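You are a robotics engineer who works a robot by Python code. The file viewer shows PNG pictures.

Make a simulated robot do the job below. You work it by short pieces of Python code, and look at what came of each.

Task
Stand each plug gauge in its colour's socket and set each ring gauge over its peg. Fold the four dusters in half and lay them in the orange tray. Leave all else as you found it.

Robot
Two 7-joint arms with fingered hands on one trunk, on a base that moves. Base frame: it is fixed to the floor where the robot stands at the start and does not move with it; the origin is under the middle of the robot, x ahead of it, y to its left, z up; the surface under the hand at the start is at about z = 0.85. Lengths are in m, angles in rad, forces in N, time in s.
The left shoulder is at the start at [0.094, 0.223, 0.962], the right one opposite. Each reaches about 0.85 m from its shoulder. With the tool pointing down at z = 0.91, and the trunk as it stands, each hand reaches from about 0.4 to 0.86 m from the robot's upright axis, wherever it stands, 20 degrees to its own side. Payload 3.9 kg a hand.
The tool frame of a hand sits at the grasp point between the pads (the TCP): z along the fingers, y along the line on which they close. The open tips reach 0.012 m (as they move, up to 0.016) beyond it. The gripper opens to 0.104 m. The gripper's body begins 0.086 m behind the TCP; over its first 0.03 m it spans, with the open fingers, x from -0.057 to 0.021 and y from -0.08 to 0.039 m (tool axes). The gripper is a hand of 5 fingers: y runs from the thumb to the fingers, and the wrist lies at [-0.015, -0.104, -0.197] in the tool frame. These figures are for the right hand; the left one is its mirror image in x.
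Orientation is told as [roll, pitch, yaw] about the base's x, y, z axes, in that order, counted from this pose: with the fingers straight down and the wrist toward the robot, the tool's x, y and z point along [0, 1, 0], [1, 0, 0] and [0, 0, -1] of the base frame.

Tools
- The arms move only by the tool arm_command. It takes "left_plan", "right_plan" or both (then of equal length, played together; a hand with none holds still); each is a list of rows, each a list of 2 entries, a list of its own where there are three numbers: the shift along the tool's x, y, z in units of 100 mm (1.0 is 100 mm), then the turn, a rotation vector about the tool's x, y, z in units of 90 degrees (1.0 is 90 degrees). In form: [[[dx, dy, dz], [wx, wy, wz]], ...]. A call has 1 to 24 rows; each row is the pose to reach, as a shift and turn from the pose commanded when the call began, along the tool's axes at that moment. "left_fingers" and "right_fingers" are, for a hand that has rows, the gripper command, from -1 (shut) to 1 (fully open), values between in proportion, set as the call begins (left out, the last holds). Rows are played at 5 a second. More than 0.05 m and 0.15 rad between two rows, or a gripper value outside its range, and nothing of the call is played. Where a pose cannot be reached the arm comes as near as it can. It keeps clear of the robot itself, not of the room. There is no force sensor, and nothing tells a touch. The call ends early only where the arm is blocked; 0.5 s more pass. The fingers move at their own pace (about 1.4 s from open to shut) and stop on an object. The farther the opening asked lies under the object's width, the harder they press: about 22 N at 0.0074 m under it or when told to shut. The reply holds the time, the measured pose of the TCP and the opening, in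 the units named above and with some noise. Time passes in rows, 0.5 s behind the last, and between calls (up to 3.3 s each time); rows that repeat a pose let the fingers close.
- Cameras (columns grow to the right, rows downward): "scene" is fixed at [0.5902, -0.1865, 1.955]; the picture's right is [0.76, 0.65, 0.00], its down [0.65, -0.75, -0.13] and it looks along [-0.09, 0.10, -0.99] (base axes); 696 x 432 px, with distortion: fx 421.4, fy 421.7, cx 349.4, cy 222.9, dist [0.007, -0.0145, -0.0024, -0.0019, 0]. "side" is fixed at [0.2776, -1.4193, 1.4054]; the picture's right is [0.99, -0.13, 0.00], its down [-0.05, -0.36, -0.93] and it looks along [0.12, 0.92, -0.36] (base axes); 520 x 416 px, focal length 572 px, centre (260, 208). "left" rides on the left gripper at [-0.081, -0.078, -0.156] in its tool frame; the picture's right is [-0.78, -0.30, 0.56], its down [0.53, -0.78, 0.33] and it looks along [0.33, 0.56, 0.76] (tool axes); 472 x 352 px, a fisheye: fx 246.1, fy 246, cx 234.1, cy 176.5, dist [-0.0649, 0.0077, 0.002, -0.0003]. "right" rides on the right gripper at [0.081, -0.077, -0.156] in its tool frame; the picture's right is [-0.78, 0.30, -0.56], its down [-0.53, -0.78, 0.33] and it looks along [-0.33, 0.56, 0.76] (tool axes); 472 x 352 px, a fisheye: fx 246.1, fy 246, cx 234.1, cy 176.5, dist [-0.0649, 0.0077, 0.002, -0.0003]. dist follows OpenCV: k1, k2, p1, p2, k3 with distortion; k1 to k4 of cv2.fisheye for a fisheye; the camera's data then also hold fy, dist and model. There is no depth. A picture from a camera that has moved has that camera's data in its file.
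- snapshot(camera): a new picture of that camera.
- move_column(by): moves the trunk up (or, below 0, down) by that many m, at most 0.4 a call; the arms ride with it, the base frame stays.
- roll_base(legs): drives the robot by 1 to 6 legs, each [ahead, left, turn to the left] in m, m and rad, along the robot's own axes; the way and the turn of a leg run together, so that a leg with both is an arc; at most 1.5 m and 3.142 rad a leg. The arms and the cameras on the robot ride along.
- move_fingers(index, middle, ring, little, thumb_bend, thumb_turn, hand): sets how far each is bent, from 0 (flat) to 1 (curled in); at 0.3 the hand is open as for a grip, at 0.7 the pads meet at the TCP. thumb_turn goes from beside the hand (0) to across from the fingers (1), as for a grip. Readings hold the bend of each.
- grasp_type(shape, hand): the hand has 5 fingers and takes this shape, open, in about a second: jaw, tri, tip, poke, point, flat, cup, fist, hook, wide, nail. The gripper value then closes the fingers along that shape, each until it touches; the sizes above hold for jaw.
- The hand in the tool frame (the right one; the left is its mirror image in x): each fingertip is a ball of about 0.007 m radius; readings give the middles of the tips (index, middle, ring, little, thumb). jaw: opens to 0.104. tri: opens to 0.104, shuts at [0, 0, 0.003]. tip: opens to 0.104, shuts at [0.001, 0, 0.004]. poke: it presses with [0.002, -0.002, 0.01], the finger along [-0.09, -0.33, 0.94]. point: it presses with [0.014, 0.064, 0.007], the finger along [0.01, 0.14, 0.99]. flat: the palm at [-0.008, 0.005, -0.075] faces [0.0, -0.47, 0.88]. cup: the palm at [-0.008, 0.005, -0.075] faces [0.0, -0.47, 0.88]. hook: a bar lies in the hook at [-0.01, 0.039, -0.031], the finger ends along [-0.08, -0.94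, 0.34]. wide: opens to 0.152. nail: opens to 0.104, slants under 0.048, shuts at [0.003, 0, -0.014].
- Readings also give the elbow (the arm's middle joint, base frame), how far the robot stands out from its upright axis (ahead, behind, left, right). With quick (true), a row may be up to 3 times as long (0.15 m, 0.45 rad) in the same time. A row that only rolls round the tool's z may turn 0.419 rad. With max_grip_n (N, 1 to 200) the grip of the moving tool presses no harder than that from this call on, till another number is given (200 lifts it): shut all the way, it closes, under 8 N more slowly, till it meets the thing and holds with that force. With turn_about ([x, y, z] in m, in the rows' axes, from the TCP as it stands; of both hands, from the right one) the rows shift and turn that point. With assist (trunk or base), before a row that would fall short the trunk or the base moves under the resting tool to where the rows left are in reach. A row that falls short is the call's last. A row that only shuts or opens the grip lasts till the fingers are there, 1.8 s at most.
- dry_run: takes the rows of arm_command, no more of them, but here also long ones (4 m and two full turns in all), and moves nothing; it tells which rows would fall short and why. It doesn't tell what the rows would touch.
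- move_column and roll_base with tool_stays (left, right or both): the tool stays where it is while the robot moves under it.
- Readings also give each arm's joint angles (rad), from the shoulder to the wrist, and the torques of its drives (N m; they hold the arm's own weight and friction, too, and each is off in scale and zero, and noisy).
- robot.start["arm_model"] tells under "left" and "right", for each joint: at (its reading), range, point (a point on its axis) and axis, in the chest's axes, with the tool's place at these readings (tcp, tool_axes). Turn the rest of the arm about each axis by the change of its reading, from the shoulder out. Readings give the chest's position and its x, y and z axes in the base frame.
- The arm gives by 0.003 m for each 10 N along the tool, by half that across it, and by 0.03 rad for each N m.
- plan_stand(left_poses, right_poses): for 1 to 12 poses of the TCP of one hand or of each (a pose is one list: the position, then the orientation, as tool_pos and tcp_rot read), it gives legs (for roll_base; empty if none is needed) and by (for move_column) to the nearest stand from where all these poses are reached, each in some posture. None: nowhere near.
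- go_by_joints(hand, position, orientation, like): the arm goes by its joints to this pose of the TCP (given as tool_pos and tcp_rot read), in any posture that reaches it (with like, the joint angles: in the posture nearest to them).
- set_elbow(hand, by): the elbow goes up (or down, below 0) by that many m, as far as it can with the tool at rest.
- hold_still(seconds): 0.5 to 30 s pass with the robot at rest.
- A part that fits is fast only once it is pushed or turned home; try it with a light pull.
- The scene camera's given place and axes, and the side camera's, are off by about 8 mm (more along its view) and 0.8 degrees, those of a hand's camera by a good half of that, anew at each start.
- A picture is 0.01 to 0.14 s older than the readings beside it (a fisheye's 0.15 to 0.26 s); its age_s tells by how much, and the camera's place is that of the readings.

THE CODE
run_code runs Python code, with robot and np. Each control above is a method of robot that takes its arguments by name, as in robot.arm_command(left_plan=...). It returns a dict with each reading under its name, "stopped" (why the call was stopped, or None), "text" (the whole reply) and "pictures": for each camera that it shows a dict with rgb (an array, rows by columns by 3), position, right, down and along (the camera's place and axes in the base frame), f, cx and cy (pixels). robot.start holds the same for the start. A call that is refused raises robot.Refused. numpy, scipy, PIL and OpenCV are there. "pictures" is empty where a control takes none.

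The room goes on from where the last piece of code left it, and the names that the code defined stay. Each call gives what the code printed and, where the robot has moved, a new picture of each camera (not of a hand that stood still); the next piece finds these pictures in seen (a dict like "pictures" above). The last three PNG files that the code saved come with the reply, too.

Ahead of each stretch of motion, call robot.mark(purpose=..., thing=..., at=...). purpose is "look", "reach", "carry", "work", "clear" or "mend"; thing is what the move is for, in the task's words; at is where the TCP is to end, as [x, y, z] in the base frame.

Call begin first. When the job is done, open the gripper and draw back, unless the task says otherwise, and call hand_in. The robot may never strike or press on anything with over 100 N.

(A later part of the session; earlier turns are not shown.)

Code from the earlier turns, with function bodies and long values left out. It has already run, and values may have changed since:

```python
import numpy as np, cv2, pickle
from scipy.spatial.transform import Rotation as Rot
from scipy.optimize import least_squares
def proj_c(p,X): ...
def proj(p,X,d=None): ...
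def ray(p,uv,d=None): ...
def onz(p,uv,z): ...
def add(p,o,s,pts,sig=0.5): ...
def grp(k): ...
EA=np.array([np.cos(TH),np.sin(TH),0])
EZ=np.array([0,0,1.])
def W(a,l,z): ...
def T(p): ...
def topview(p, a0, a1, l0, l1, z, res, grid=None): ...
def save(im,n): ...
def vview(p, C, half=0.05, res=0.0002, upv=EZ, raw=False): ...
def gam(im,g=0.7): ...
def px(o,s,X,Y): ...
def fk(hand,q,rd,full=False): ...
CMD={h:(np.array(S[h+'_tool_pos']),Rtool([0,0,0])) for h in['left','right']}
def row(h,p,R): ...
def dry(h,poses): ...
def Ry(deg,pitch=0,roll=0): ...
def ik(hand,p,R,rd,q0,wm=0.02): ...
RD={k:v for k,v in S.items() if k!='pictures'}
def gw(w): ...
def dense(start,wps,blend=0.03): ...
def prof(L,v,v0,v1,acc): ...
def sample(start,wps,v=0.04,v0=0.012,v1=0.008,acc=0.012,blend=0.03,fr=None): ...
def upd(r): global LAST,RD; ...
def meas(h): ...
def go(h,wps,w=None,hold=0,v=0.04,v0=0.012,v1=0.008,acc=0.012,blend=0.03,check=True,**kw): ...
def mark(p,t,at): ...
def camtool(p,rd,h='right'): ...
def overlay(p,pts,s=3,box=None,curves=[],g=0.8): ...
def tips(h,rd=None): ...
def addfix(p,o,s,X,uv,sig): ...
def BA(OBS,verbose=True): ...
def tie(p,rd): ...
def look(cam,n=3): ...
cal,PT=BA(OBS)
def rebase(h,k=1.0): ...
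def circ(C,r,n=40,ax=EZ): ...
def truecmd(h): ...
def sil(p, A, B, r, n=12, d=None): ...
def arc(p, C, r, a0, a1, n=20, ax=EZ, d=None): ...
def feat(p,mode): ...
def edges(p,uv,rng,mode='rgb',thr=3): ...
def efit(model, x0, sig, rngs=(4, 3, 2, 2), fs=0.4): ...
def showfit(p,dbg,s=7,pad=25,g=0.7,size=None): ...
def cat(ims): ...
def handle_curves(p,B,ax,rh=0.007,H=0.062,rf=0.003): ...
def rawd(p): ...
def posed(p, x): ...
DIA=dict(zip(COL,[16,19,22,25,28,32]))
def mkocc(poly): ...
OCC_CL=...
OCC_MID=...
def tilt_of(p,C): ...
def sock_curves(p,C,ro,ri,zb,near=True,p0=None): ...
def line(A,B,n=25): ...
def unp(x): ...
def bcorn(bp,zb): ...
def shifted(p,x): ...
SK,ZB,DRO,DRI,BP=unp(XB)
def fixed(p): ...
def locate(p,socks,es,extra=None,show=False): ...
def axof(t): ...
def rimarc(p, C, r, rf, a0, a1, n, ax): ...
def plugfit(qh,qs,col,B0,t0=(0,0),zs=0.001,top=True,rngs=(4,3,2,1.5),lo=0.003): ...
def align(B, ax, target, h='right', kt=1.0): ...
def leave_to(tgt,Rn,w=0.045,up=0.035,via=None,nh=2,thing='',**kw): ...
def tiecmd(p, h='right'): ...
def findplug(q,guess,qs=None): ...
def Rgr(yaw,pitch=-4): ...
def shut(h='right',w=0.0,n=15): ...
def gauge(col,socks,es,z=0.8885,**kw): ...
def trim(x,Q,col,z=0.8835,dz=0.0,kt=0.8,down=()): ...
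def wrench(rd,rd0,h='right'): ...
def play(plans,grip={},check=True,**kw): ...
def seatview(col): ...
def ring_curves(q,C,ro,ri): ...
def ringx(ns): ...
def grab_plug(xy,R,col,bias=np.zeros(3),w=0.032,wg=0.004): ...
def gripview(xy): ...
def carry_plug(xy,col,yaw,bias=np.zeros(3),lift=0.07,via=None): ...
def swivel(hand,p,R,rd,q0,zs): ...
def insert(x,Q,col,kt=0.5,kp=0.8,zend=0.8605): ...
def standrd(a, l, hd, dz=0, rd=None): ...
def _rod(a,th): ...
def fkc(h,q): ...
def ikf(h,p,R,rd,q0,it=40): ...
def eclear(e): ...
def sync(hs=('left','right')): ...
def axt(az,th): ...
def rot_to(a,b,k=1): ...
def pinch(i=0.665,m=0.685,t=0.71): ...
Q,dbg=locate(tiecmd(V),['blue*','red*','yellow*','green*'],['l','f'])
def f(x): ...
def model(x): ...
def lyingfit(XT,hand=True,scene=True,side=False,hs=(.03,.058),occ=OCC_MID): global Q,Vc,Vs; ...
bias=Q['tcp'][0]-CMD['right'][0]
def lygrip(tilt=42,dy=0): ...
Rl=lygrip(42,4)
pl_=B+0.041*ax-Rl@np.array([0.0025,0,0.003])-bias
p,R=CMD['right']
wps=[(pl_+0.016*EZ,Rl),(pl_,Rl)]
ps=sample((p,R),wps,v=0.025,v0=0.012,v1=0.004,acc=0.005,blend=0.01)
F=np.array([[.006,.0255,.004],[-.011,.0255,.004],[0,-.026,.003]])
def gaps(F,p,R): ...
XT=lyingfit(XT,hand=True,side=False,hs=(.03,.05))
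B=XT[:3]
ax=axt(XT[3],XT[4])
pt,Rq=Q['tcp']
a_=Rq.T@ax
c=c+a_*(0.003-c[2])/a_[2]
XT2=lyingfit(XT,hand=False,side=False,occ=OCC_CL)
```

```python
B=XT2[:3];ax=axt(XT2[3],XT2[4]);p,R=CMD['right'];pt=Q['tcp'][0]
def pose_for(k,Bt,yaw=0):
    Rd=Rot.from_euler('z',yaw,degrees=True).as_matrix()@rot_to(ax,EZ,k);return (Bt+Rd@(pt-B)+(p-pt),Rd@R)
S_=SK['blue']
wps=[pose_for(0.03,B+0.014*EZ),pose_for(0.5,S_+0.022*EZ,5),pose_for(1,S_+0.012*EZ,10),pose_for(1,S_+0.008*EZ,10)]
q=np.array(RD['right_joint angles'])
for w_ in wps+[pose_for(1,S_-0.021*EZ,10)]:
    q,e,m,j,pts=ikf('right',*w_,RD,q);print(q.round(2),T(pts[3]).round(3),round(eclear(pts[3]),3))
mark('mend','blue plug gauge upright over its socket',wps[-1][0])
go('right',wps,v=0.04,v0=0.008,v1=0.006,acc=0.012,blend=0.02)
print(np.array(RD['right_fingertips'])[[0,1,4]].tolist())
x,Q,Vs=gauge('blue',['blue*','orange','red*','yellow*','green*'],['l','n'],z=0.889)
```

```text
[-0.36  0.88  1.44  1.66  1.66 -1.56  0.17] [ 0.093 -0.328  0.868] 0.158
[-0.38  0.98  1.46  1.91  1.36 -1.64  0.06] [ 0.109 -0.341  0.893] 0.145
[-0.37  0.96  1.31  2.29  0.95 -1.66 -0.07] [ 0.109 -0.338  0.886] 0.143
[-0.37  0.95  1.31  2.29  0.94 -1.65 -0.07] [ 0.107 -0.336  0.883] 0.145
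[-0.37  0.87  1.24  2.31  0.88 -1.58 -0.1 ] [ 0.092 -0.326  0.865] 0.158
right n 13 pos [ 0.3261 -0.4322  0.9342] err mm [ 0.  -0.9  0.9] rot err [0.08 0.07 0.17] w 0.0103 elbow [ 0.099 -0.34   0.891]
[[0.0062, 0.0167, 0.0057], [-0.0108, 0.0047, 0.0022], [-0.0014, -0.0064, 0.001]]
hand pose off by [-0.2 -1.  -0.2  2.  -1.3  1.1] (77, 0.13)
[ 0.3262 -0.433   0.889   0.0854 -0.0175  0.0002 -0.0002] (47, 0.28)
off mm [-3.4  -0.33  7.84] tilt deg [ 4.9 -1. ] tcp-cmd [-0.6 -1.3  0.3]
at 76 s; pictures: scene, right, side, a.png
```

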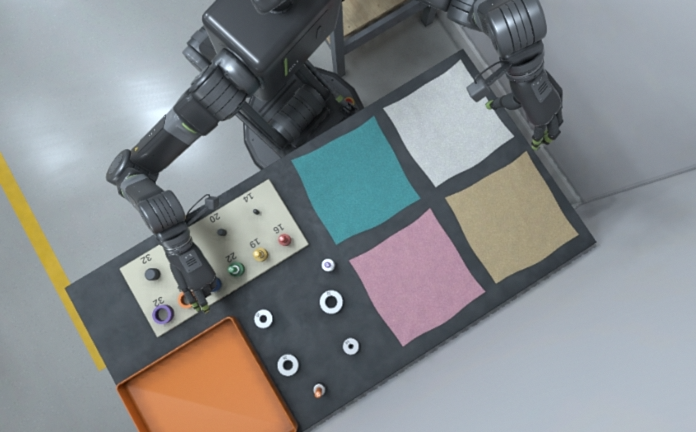

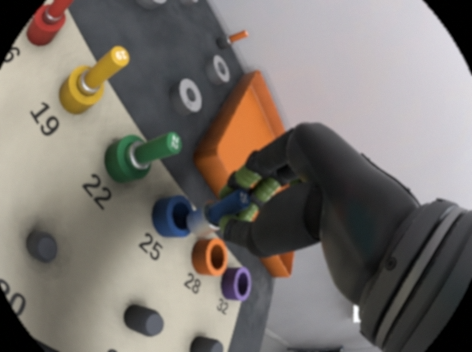

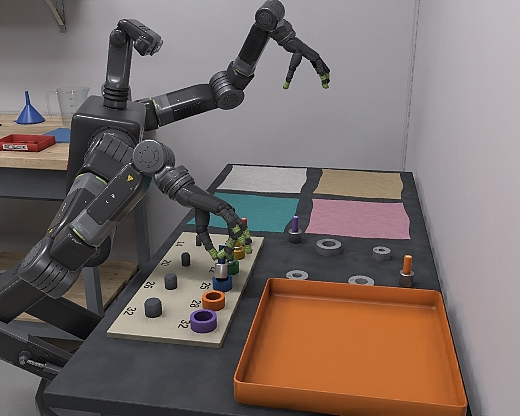

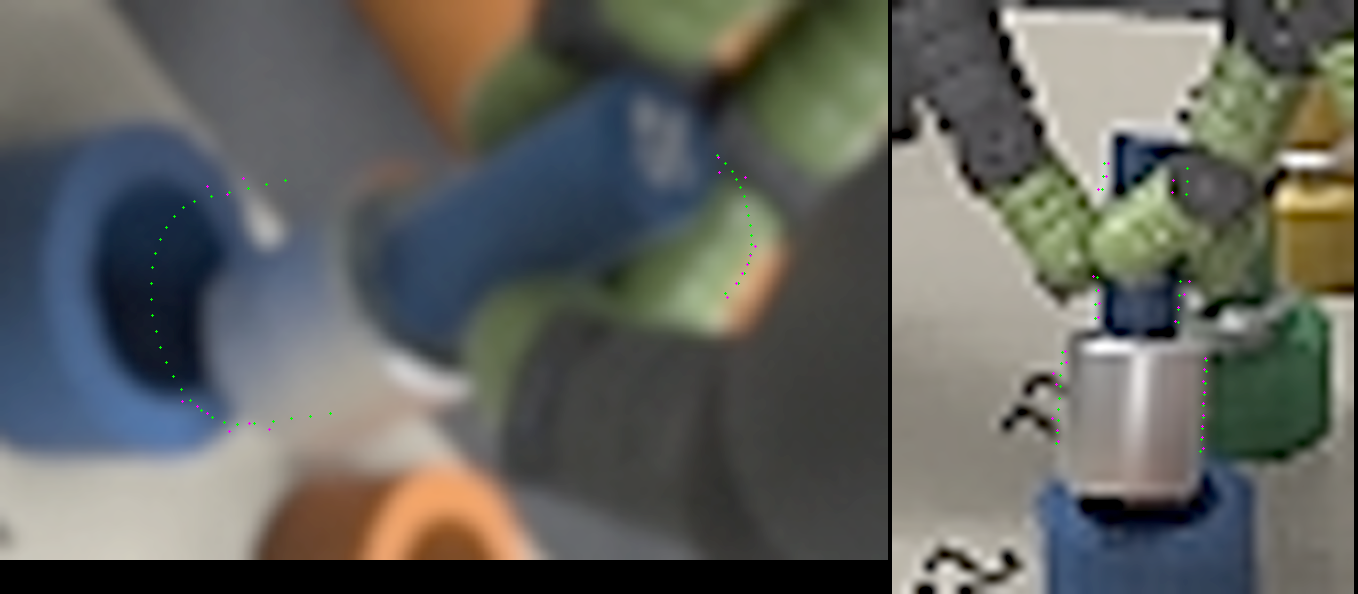

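```python
def plugfit2(qh,qs,col,x0,rngs=(4,3,2,1.5),hs=True):
    qh2={k:v for k,v in qh.items() if k!='occ'}
    def model(x):
        B=x[:3];ax=axof(x[3:5]);rb=DIA[col]/2000-.0001;rh=0.0075;o=[]
        o+=[(qh2,proj(qh,rimarc(qh,B+.002*ax,rb,.002,-80,80,20,ax)),'rgb')]
        o+=[(qh2,proj(qh,c),'rgb') for c in sil(qh,B+.003*ax,B+.018*ax,rb,6)]
        o+=[(qh2,proj(qh,rimarc(qh,B+.0585*ax,rh,.003,95,265,16,ax)),'chroma')]
        if hs: o+=[(qh2,proj(qh,c),'rgb') for c in sil(qh,B+.03*ax,B+.057*ax,rh,10)]
        o+=[(qh2,proj(qh,arc(qh,B+.0235*ax,.0072,-60,60,8,ax)),'chroma')]
        o+=[(qs,proj(qs,c),'rgb') for c in sil(qs,B+.003*ax,B+.021*ax,rb,9)]
        o+=[(qs,proj(qs,c),'rgb') for c in sil(qs,B+.028*ax,B+.036*ax,rh,4)]
        o+=[(qs,proj(qs,rimarc(qs,B+.002*ax,rb,.002,-50,50,8,ax)),'rgb')]
        return o
    x,sd,q,dbg=efit(model,x0,[.003,.003,.003,.1,.1],rngs=rngs)
    print(x,sd,q);print('off mm',((x[:3]-SK[col])*1000).round(2),'tilt deg',np.degrees(np.arctan(x[3:5])).round(1))
    save(cat([showfit(qh2,dbg,8,18),showfit(qs,dbg,11,14)]),'a.png');return x
def f(x):
    B=x[:3];ax=axof(x[3:5]);return np.r_[proj(Q,B+.062*ax)[0]-(243,198),proj(Q,B+.024*ax)[0]-(213,216.5),proj(Q,B+.002*ax)[0]-(196,226),(proj(Vs,B+.012*ax)[0]-(221.5,270.5))*2,proj(Vs,B+.06*ax)[0,0]-223]
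s=least_squares(f,x[:5],x_scale=[.001]*3+[.02]*2);print(s.x,s.fun.round(1))
x=plugfit2(Q,Vs,'blue',s.x)
```

```text
[ 0.3248 -0.4456  0.8896  0.1771  0.3597] [ 0.4 -0.1 -0.9 -0.5  1.3 -1.6 -2.3  1.1  0.2]
[ 0.325  -0.4445  0.8907  0.2103  0.3319] [0.0002 0.0003 0.0002 0.0067 0.0067] (92, 0.3)
off mm [ -4.65 -11.86   9.61] tilt deg [11.9 18.4]
at 76 s; pictures: a.png
```

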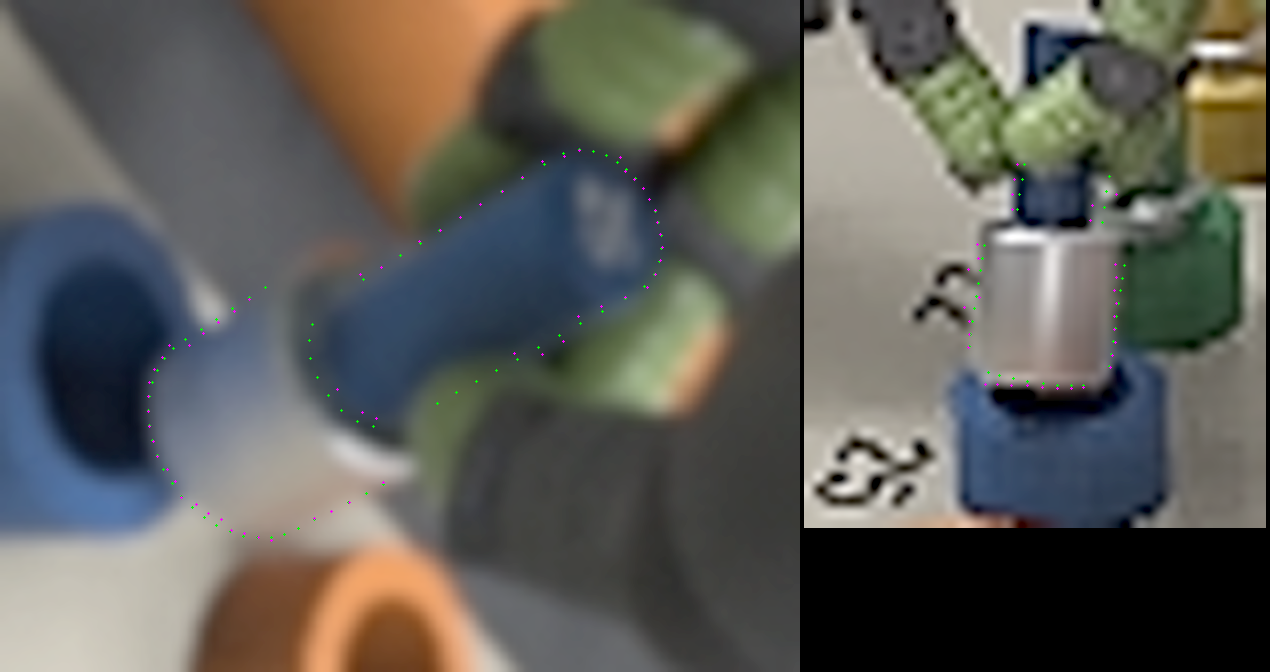

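```python
p2,R2=align(x[:3],axof(x[3:5]),np.r_[SK['blue'][:2],0.886],kt=0.9)(Q['tcp'][0])
go('right',[(p2,R2)],v=0.03,v0=0.02,v1=0.012,acc=0.012)
print(np.array(RD['right_fingertips'])[[0,1,4]].tolist())
V=look('right');V['occ']=OCC_CL;Vs=fixed(look('side'))
Q,dbg0=locate(tiecmd(V),['blue*','orange','red*','yellow*','green*'],['l','n'])
x=plugfit2(Q,Vs,'blue',np.r_[SK['blue'][:2],0.886,0.02,0.03])
```

```text
right n 5 pos [ 0.3231 -0.4326  0.9307] err mm [ 0.3 -0.7  1.1] rot err [0.11 0.03 0.2 ] w 0.0103 elbow [ 0.097 -0.319  0.859]
[[0.0062, 0.0167, 0.0057], [-0.0108, 0.0047, 0.0022], [-0.0014, -0.0064, 0.001]]
hand pose off by [-0.5 -1.1 -1.3  2.6 -1.9 -0.2] (82, 0.12)
[ 0.3292 -0.4342  0.8855  0.0163  0.0787] [0.0002 0.0002 0.0002 0.0049 0.0051] (93, 0.19)
off mm [-0.38 -1.57  4.35] tilt deg [0.9 4.5]
at 78 s; pictures: scene, right, side, a.png
```

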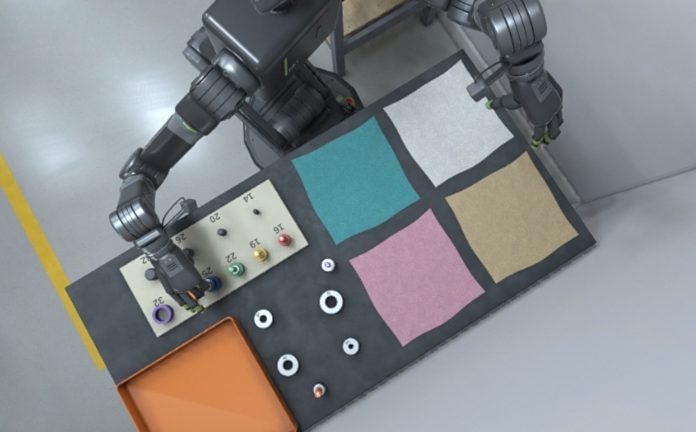

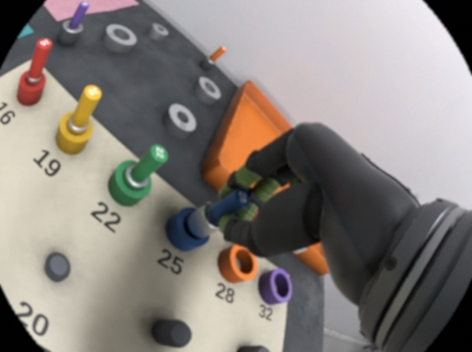

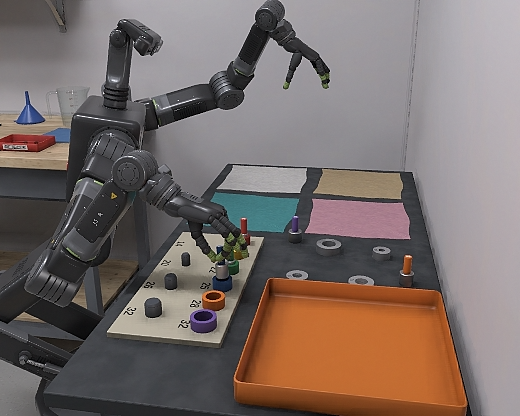

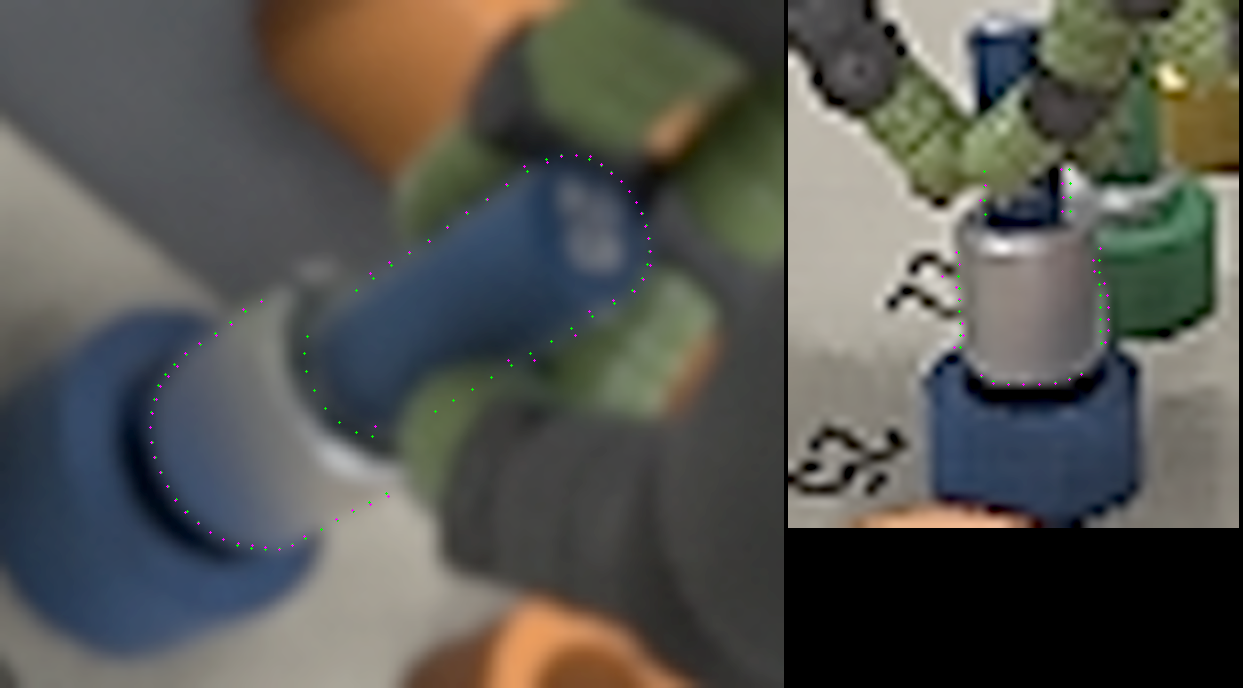

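```python
x[3]=-0.005
trim(x,Q,'blue',z=0.883,kt=0.9)
V=look('right');V['occ']=OCC_CL;Vs=fixed(look('side'))
Q,dbg0=locate(tiecmd(V),['blue*','orange','red*','yellow*','green*'],['l','n'])
x=plugfit2(Q,Vs,'blue',np.r_[SK['blue'][:2],0.883,0.0,0.0],rngs=(3,2,1.5))
```

```text
right n 2 pos [ 0.3247 -0.4331  0.9279] err mm [1.3 0.3 0.8] rot err [-0.02  0.18  0.06] w 0.0103 elbow [ 0.098 -0.325  0.862]
hand pose off by [-0.1 -1.7 -0.3 -3.2  0.2  5.3] (83, 0.1)
[ 0.3305 -0.4339  0.8836  0.014   0.0316] [0.0002 0.0002 0.0002 0.0053 0.0052] (91, 0.19)
off mm [ 0.9  -1.2   2.45] tilt deg [0.8 1.8]
at 78 s; pictures: scene, right, side, a.png
```

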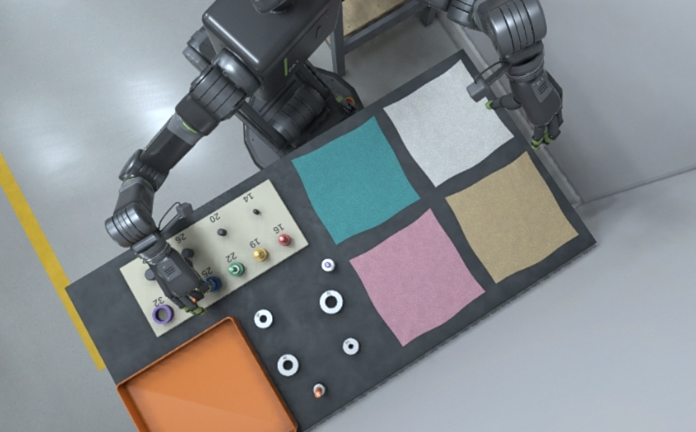

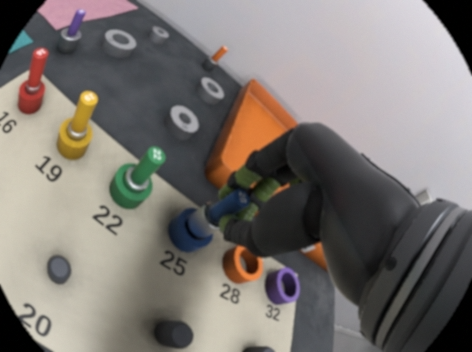

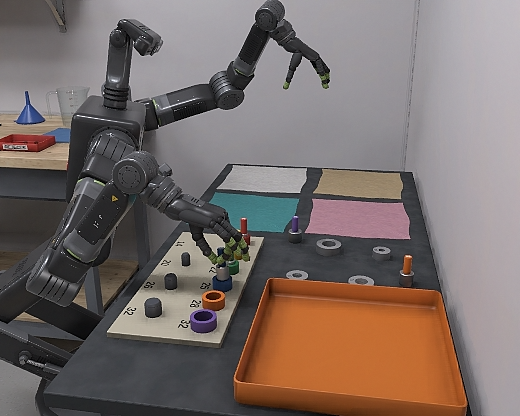

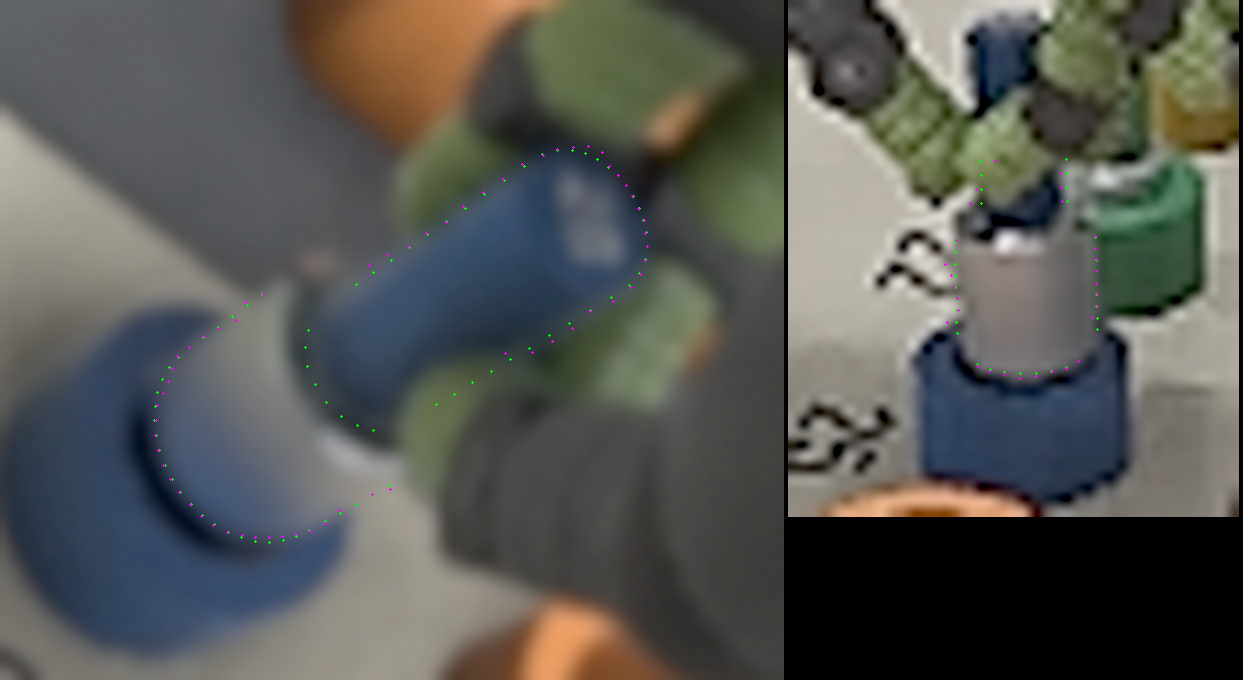

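```python
B=x[:3].copy();p2,R2=align(B,axof([-0.01,0.04]),np.r_[SK['blue'][:2],0.883],kt=0.8)(Q['tcp'][0])
mark('mend','blue plug gauge into its socket',p2-0.022*EZ)
play({'right':[(p2-d*EZ,R2) for d in (0,0.001,0.003,0.005,0.007,0.009)]})
print(np.array(RD['right_fingertips'])[[0,1,4]].tolist())
def seatview(col,z=0.860,socks=None):
    V=tiecmd(look('right'));Vs=fixed(look('side'))
    b=np.r_[SK[col][:2],z];r=DIA[col]/2000;cv=[circ(b+.024*EZ,r),circ(b+.06*EZ,.0075),circ(SK[col],r+.007)]
    u=proj(Vs,b)[0].astype(int)
    save(cat([overlay(V,[],6,(165,175,275,275),cv,0.65),overlay(Vs,[],8,(u[0]-30,u[1]-50,u[0]+30,u[1]+20),cv)]),'a.png')
seatview('blue',0.874)
```

```text
right n 6 pos [ 0.3238 -0.4335  0.9177] err mm [0.9 0.1 0.2] rot err [-0.02 -0.09  0.3 ] w 0.0103 elbow [ 0.098 -0.321  0.859]
[[0.0062, 0.0167, 0.0057], [-0.0108, 0.0047, 0.0022], [-0.0014, -0.0064, 0.001]]
at 80 s; pictures: scene, right, side, a.png
```

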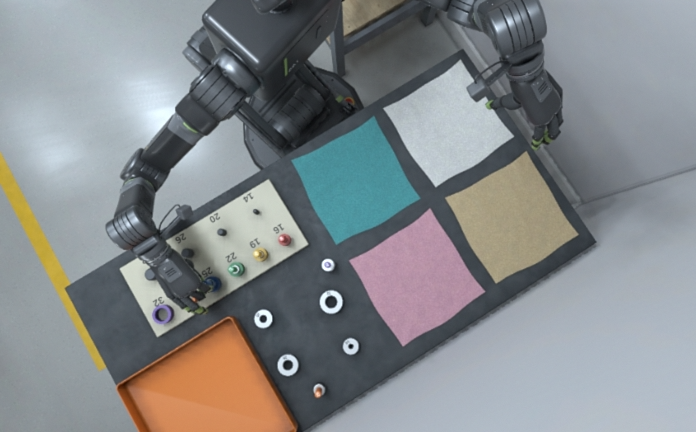

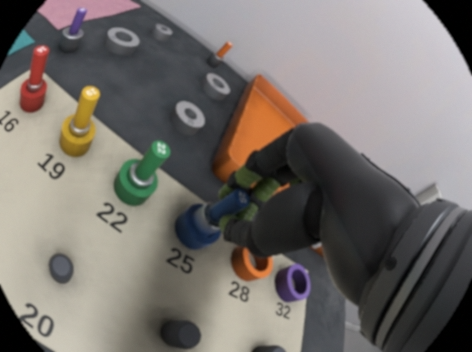

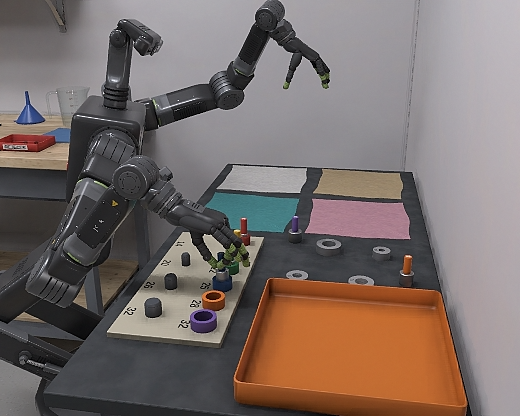

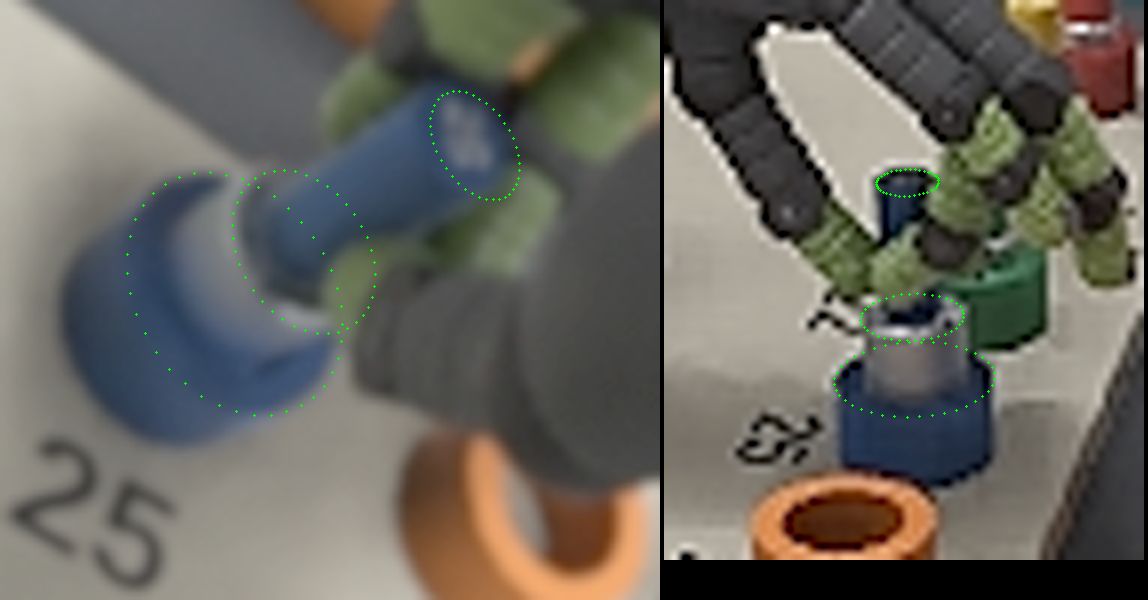

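```python
p,R=CMD['right']
play({'right':[(p-d*EZ,R) for d in (0.004,0.008,0.011,0.013)]})
assert meas('right')[0][2]-CMD['right'][0][2]<0.005
GOFF=np.array([0.0,0.002,0.003])
Ro=Rgr(-20,-6)
tgt=np.r_[PT['p_orange'][:2]+[.001,-.0005],0.897]-Ro@GOFF;tgt[2]=0.944
mark('reach','orange plug gauge',tgt)
leave_to(tgt-0.003*EA,Ro,w=0.04,up=0.06,nh=3,via=[(tgt-0.06*EA+0.02*EZ,Ro)])
V8=look('right');V8['occ']=OCC_MID;V8s=fixed(look('side'))
Q8,dbg8=locate(tiecmd(V8),[],[],ringx([14,32,26]));bias=Q8['tcp'][0]-CMD['right'][0];print(bias)
xy,im=findplug(Q8,PT['p_orange'],V8s)
b=np.r_[SK['blue'][:2],0.860];cv=[circ(b+.024*EZ,.0123),circ(b+.06*EZ,.0075)]
save(cat([im,overlay(V8s,[],8,(195,225,255,300),cv),overlay(V8s,[],5,(350,190,460,300))]),'a.png')
```

```text
right n 4 pos [ 0.3243 -0.4347  0.907 ] err mm [ 1.4 -1.1  2.5] rot err [-0.03 -0.15  0.18] w 0.0106 elbow [ 0.091 -0.316  0.85 ]
right n 17 pos [ 0.695  -0.4468  0.9442] err mm [ 1.2 -1.3  0.2] rot err [0.03 0.09 0.4 ] w 0.0403 elbow [ 0.366 -0.232  1.118]
hand pose off by [ 1.5  0.5 -2.5  1.4 -1.   5.9] (98, 0.14)
[ 0.0016 -0.0001 -0.0024]
plug [ 0.6994 -0.4479  0.0004] (64, 0.12) from guess [ 1.5714 -1.1859]
at 87 s; pictures: scene, right, side, a.png
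```

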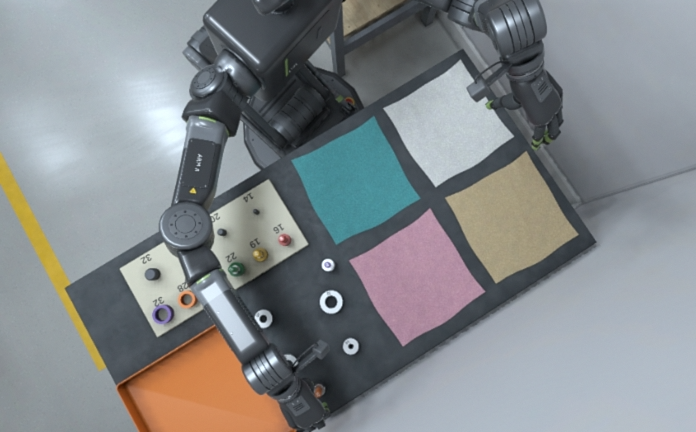

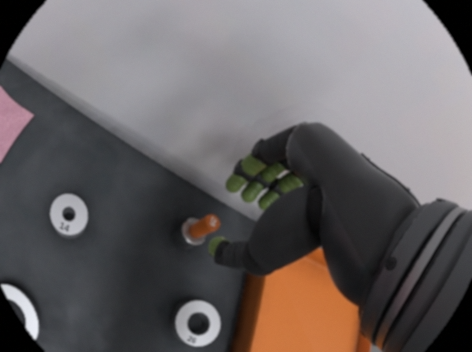

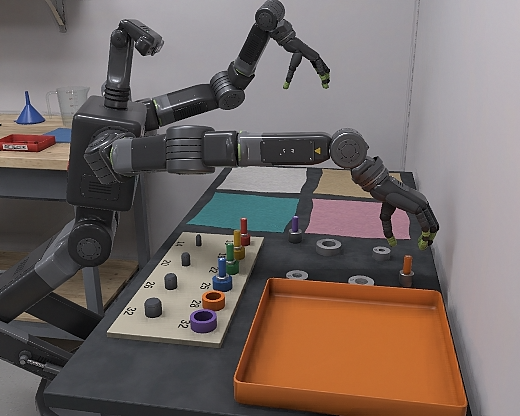

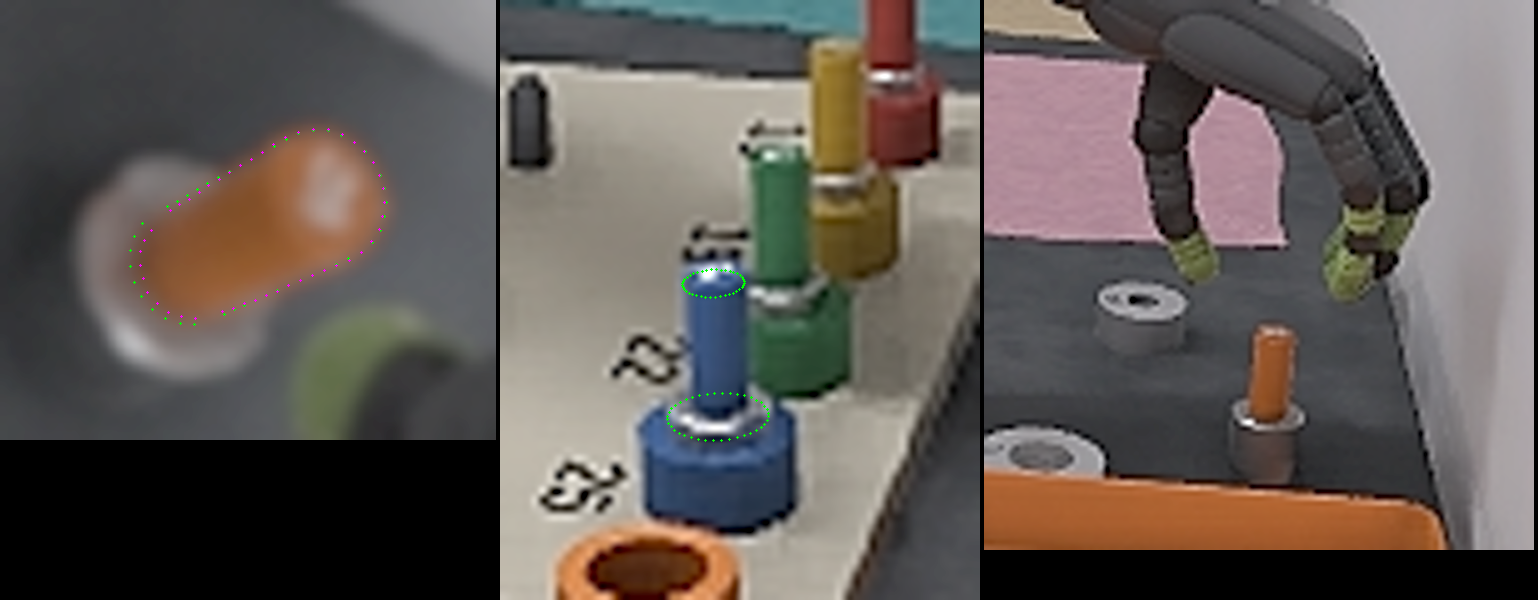

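```python
def down_on_plug(xy,R,col,bias,rings,w=0.028):
    tgt=np.r_[xy,0.895]-R@GOFF-bias
    mark('reach',col+' plug gauge',tgt)
    go('right',[(tgt+0.028*EZ,R),(tgt,R)],w=w,v=0.02,v0=0.01,v1=0.005,acc=0.006,blend=0.01,max_grip_n=12)
    V=look('right');V['occ']=OCC_MID;Vs=fixed(look('side'))
    Q,_=locate(tiecmd(V),[],[],ringx(rings));b=Q['tcp'][0]-CMD['right'][0]
    xy2,im=findplug(Q,xy,None);pt,Rq=Q['tcp']
    print('bias',b,'handle in tool',Rq.T@(np.r_[xy2,0.895]-pt),Rq.T@(np.r_[xy,0.895]-pt));save(im,'a.png');return b
bias=down_on_plug(xy,Ro,'orange',bias,[14,32,26])
```

```text
right n 4 pos [ 0.6967 -0.4464  0.9016] err mm [1.1 0.6 1.5] rot err [0.03 0.09 0.4 ] w 0.0287 elbow [ 0.366 -0.233  1.1  ]
hand pose off by [ 0.9 -0.4 -2.5  1.1 -2.3  5.8] (85, 0.22)
plug [ 0.7002 -0.4493 -0.0013] (48, 0.17) from guess [ 0.832  -1.3987]
bias [ 0.001  -0.0002 -0.0019] handle in tool [-0.0007  0.0037  0.0037] [0.0003 0.0025 0.0036]
at 88 s; pictures: scene, right, side, a.png
```

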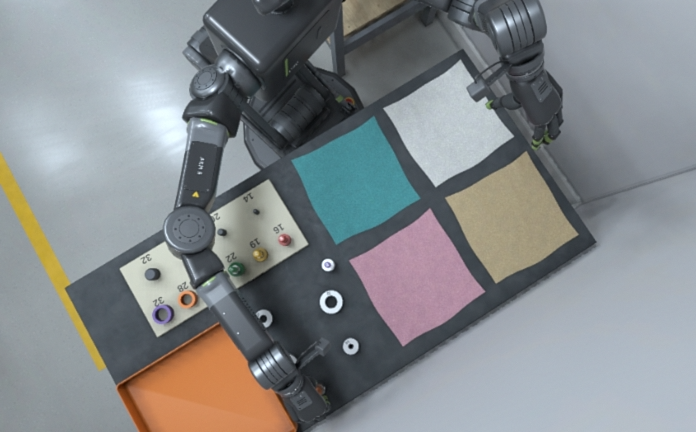

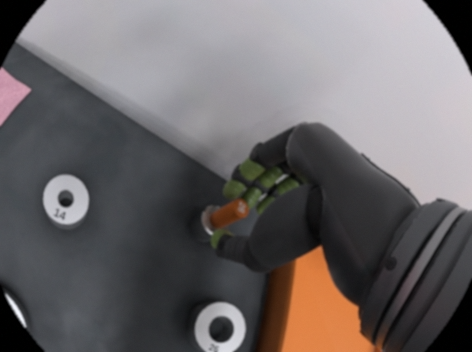

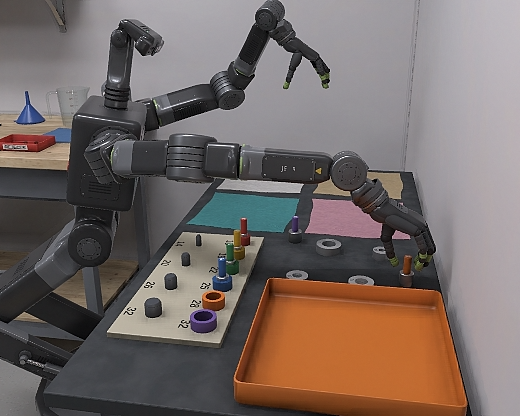

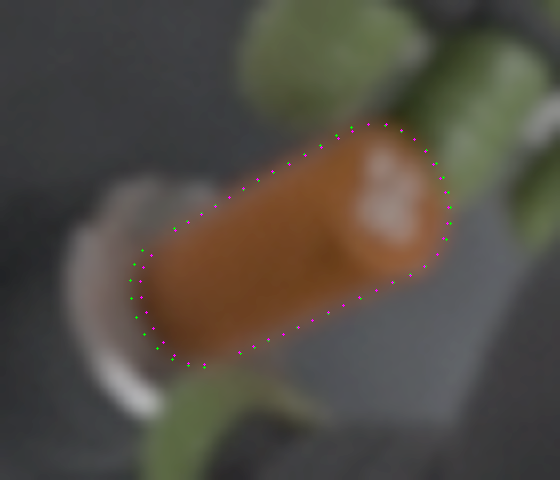

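```python
pinch(0.672,0.695,0.70)
gripview(xy)
```

```text
pinch w 0.0097 [[0.0076, 0.0152, 0.006], [-0.0106, 0.0116, 0.0049], [0.0009, -0.0075, 0.0035]] [0.61, 0.66, 0.59, 0.59, 0.71, 1.0] 89.4
at 89 s; pictures: scene, right, side, a.png
```

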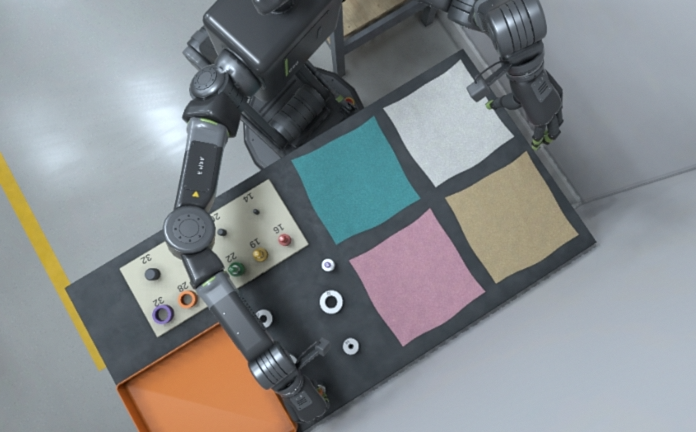

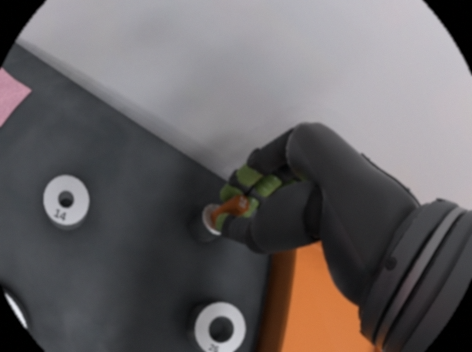

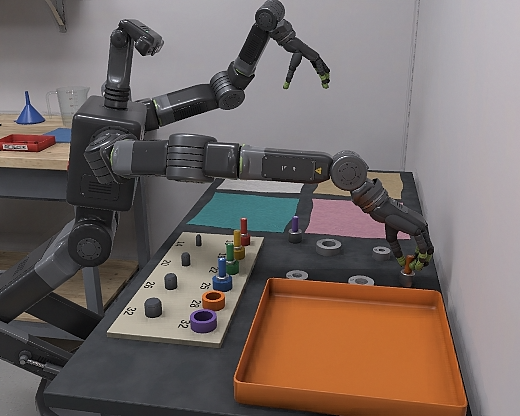

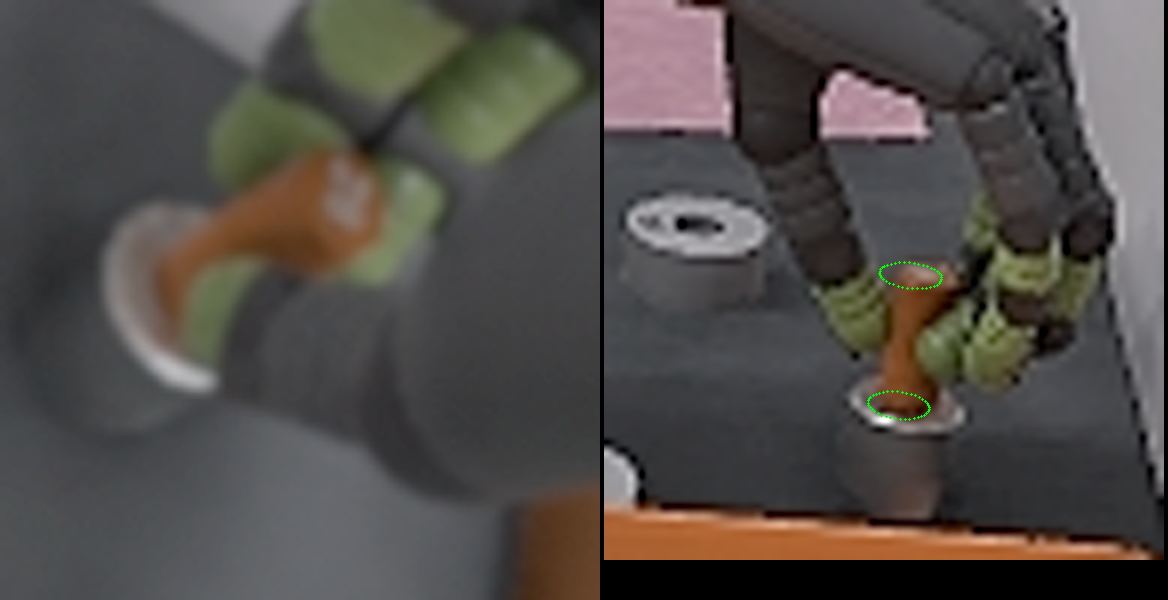

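```python
hov=carry_plug(xy,'orange',-12,bias,lift=0.06)
V=look('right');V['occ']=OCC_CL;Vs=fixed(look('side'))
Q,dbg0=locate(tiecmd(V),['orange*','purple','blue*','yellow*','green*'],['l','f'])
x=plugfit2(Q,Vs,'orange',np.r_[SK['orange'][:2],0.886,0.03,0.0],rngs=(5,4,3,2,1.5))
```

```text
right n 15 pos [ 0.3061 -0.4997  0.9356] err mm [-0.7 -0.7  2.1] rot err [ 0.1   0.2  -0.14] w 0.0104 elbow [ 0.13  -0.341  0.896]
[[0.0071, 0.0137, 0.0059], [-0.0124, 0.0112, 0.0052], [-0.0025, -0.0086, 0.0026]]
hand pose off by [ 0.2 -2.   0.5  1.6 -2.1  2.3] (105, 0.14)
[ 0.3085 -0.5029  0.885   0.0773 -0.0205] [0.0001 0.0002 0.0002 0.0051 0.0049] (94, 0.19)
off mm [-0.12 -2.9   3.9 ] tilt deg [ 4.4 -1.2]
at 93 s; pictures: scene, right, side, a.png
```

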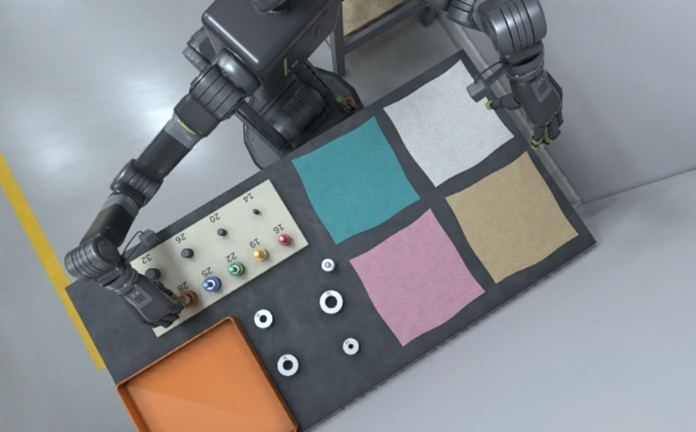

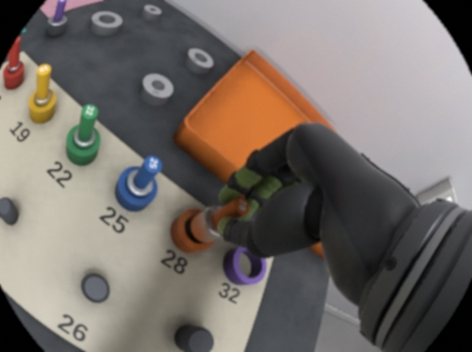

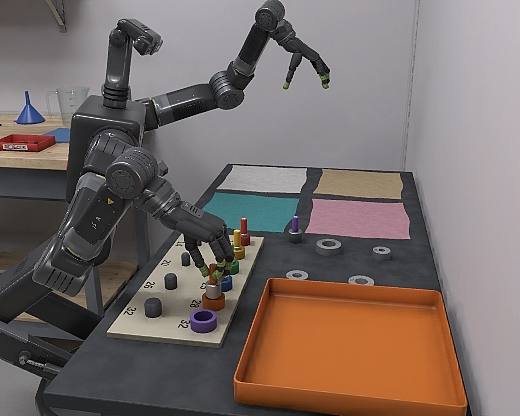

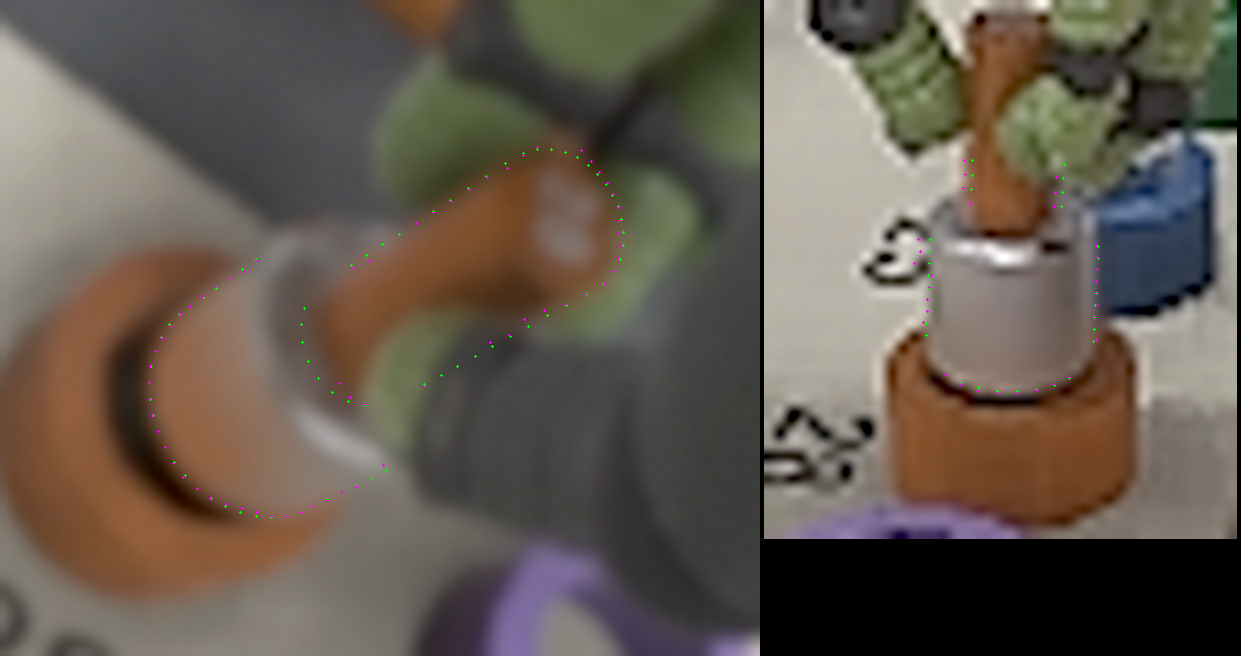

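```python
def plugfit3(qh,qs,col,x0,rngs=(4,3,2,1.5)):
    qh2={k:v for k,v in qh.items() if k!='occ'}
    def model(x):
        B=x[:3];ax=axof(x[3:5]);rb=DIA[col]/2000-.0001;rh=0.0074;o=[]
        o+=[(qh2,proj(qh,rimarc(qh,B+.002*ax,rb,.002,-80,80,20,ax)),'rgb')]
        o+=[(qh2,proj(qh,c),'rgb') for c in sil(qh,B+.003*ax,B+.018*ax,rb,6)]
        o+=[(qh2,proj(qh,rimarc(qh,B+(.0585+x[5])*ax,rh,.003,95,265,16,ax)),'chroma')]
        o+=[(qs,proj(qs,c),'rgb') for c in sil(qs,B+.003*ax,B+.021*ax,rb,9)]
        cs=sil(qs,B+.028*ax,B+.058*ax,rh,14);cs.sort(key=lambda c:proj(qs,c)[:,0].mean())
        o+=[(qs,proj(qs,cs[0][[0,1,2,3,10,11,12,13]]),'rgb'),(qs,proj(qs,cs[1][:3]),'rgb')]
        o+=[(qs,proj(qs,rimarc(qs,B+.002*ax,rb,.002,-50,50,8,ax)),'rgb')]
        return o
    x,sd,q,dbg=efit(model,np.r_[x0[:5],0],[.003,.003,.002,.1,.1,.001],rngs=rngs)
    print(x,q);print('off mm',((x[:3]-SK[col])*1000).round(2),'tilt deg',np.degrees(np.arctan(x[3:5])).round(1))
    save(cat([showfit(qh2,dbg,7,16),showfit(qs,dbg,10,10)]),'a.png');return x
x=plugfit3(Q,Vs,'orange',x,rngs=(2,1.5,1.2))
trim(x,Q,'orange',z=0.883)
V=look('right');V['occ']=OCC_CL;Vs=fixed(look('side'))
Q,dbg0=locate(tiecmd(V),['orange*','purple','blue*','yellow*','green*'],['l','f'])
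x=plugfit3(Q,Vs,'orange',np.r_[SK['orange'][:2],0.883,0.0,0.0],rngs=(3,2,1.5,1.2))
print(np.array(RD['right_fingertips'])[[0,1,4]].tolist())
```

```text
[ 0.3089 -0.5033  0.8848  0.0447  0.013   0.002 ] (76, 0.12)
off mm [ 0.23 -3.25  3.72] tilt deg [2.6 0.7]
right n 2 pos [ 0.3054 -0.496   0.9325] err mm [0.6 0.3 1. ] rot err [ 0.24 -0.02  0.01] w 0.0104 elbow [ 0.123 -0.335  0.884]
hand pose off by [ 0.7 -2.3 -0.3  0.1  0.9  2.6] (108, 0.12)
[ 0.3093 -0.5001  0.8836  0.0147  0.0075  0.0004] (75, 0.18)
off mm [ 0.66 -0.03  2.43] tilt deg [0.8 0.4]
[[0.0071, 0.0137, 0.0059], [-0.0124, 0.0112, 0.0052], [-0.0025, -0.0086, 0.0026]]
at 94 s; pictures: scene, right, side, a.png
```

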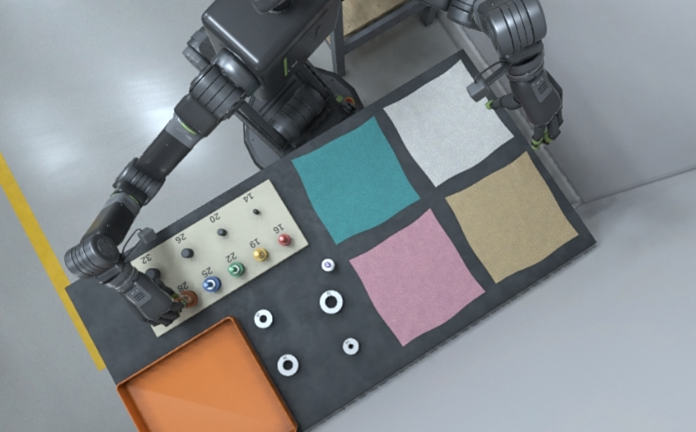

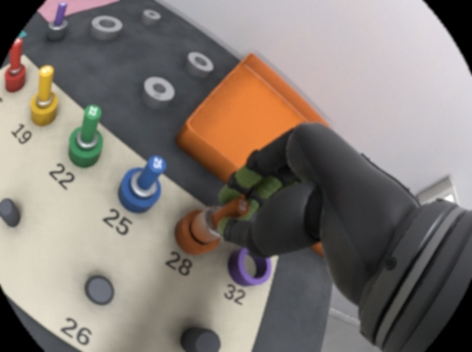

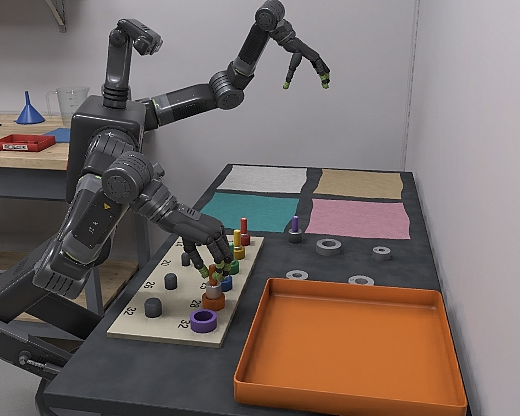

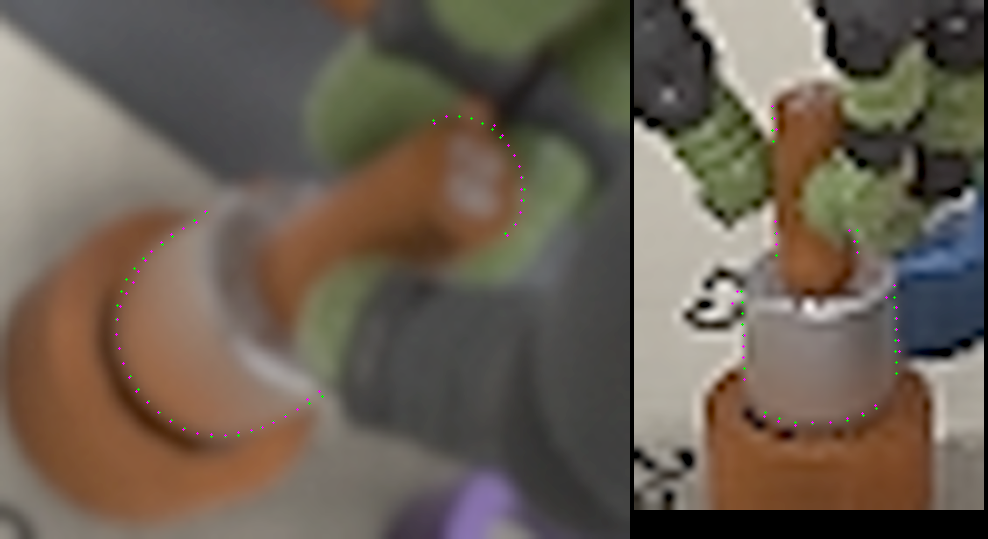

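```python
insert(x,Q,'orange')
print(np.array(RD['right_fingertips'])[[0,1,4]].tolist())
```

```text
right n 9 pos [ 0.3045 -0.4966  0.9117] err mm [ 0.6 -0.2  3.3] rot err [-0.08 -0.34  0.02] w 0.0102 elbow [ 0.116 -0.328  0.873]
[[0.0071, 0.0137, 0.0059], [-0.0124, 0.0112, 0.0052], [-0.0025, -0.0086, 0.0026]]
at 96 s; pictures: scene, right, side, a.png
```

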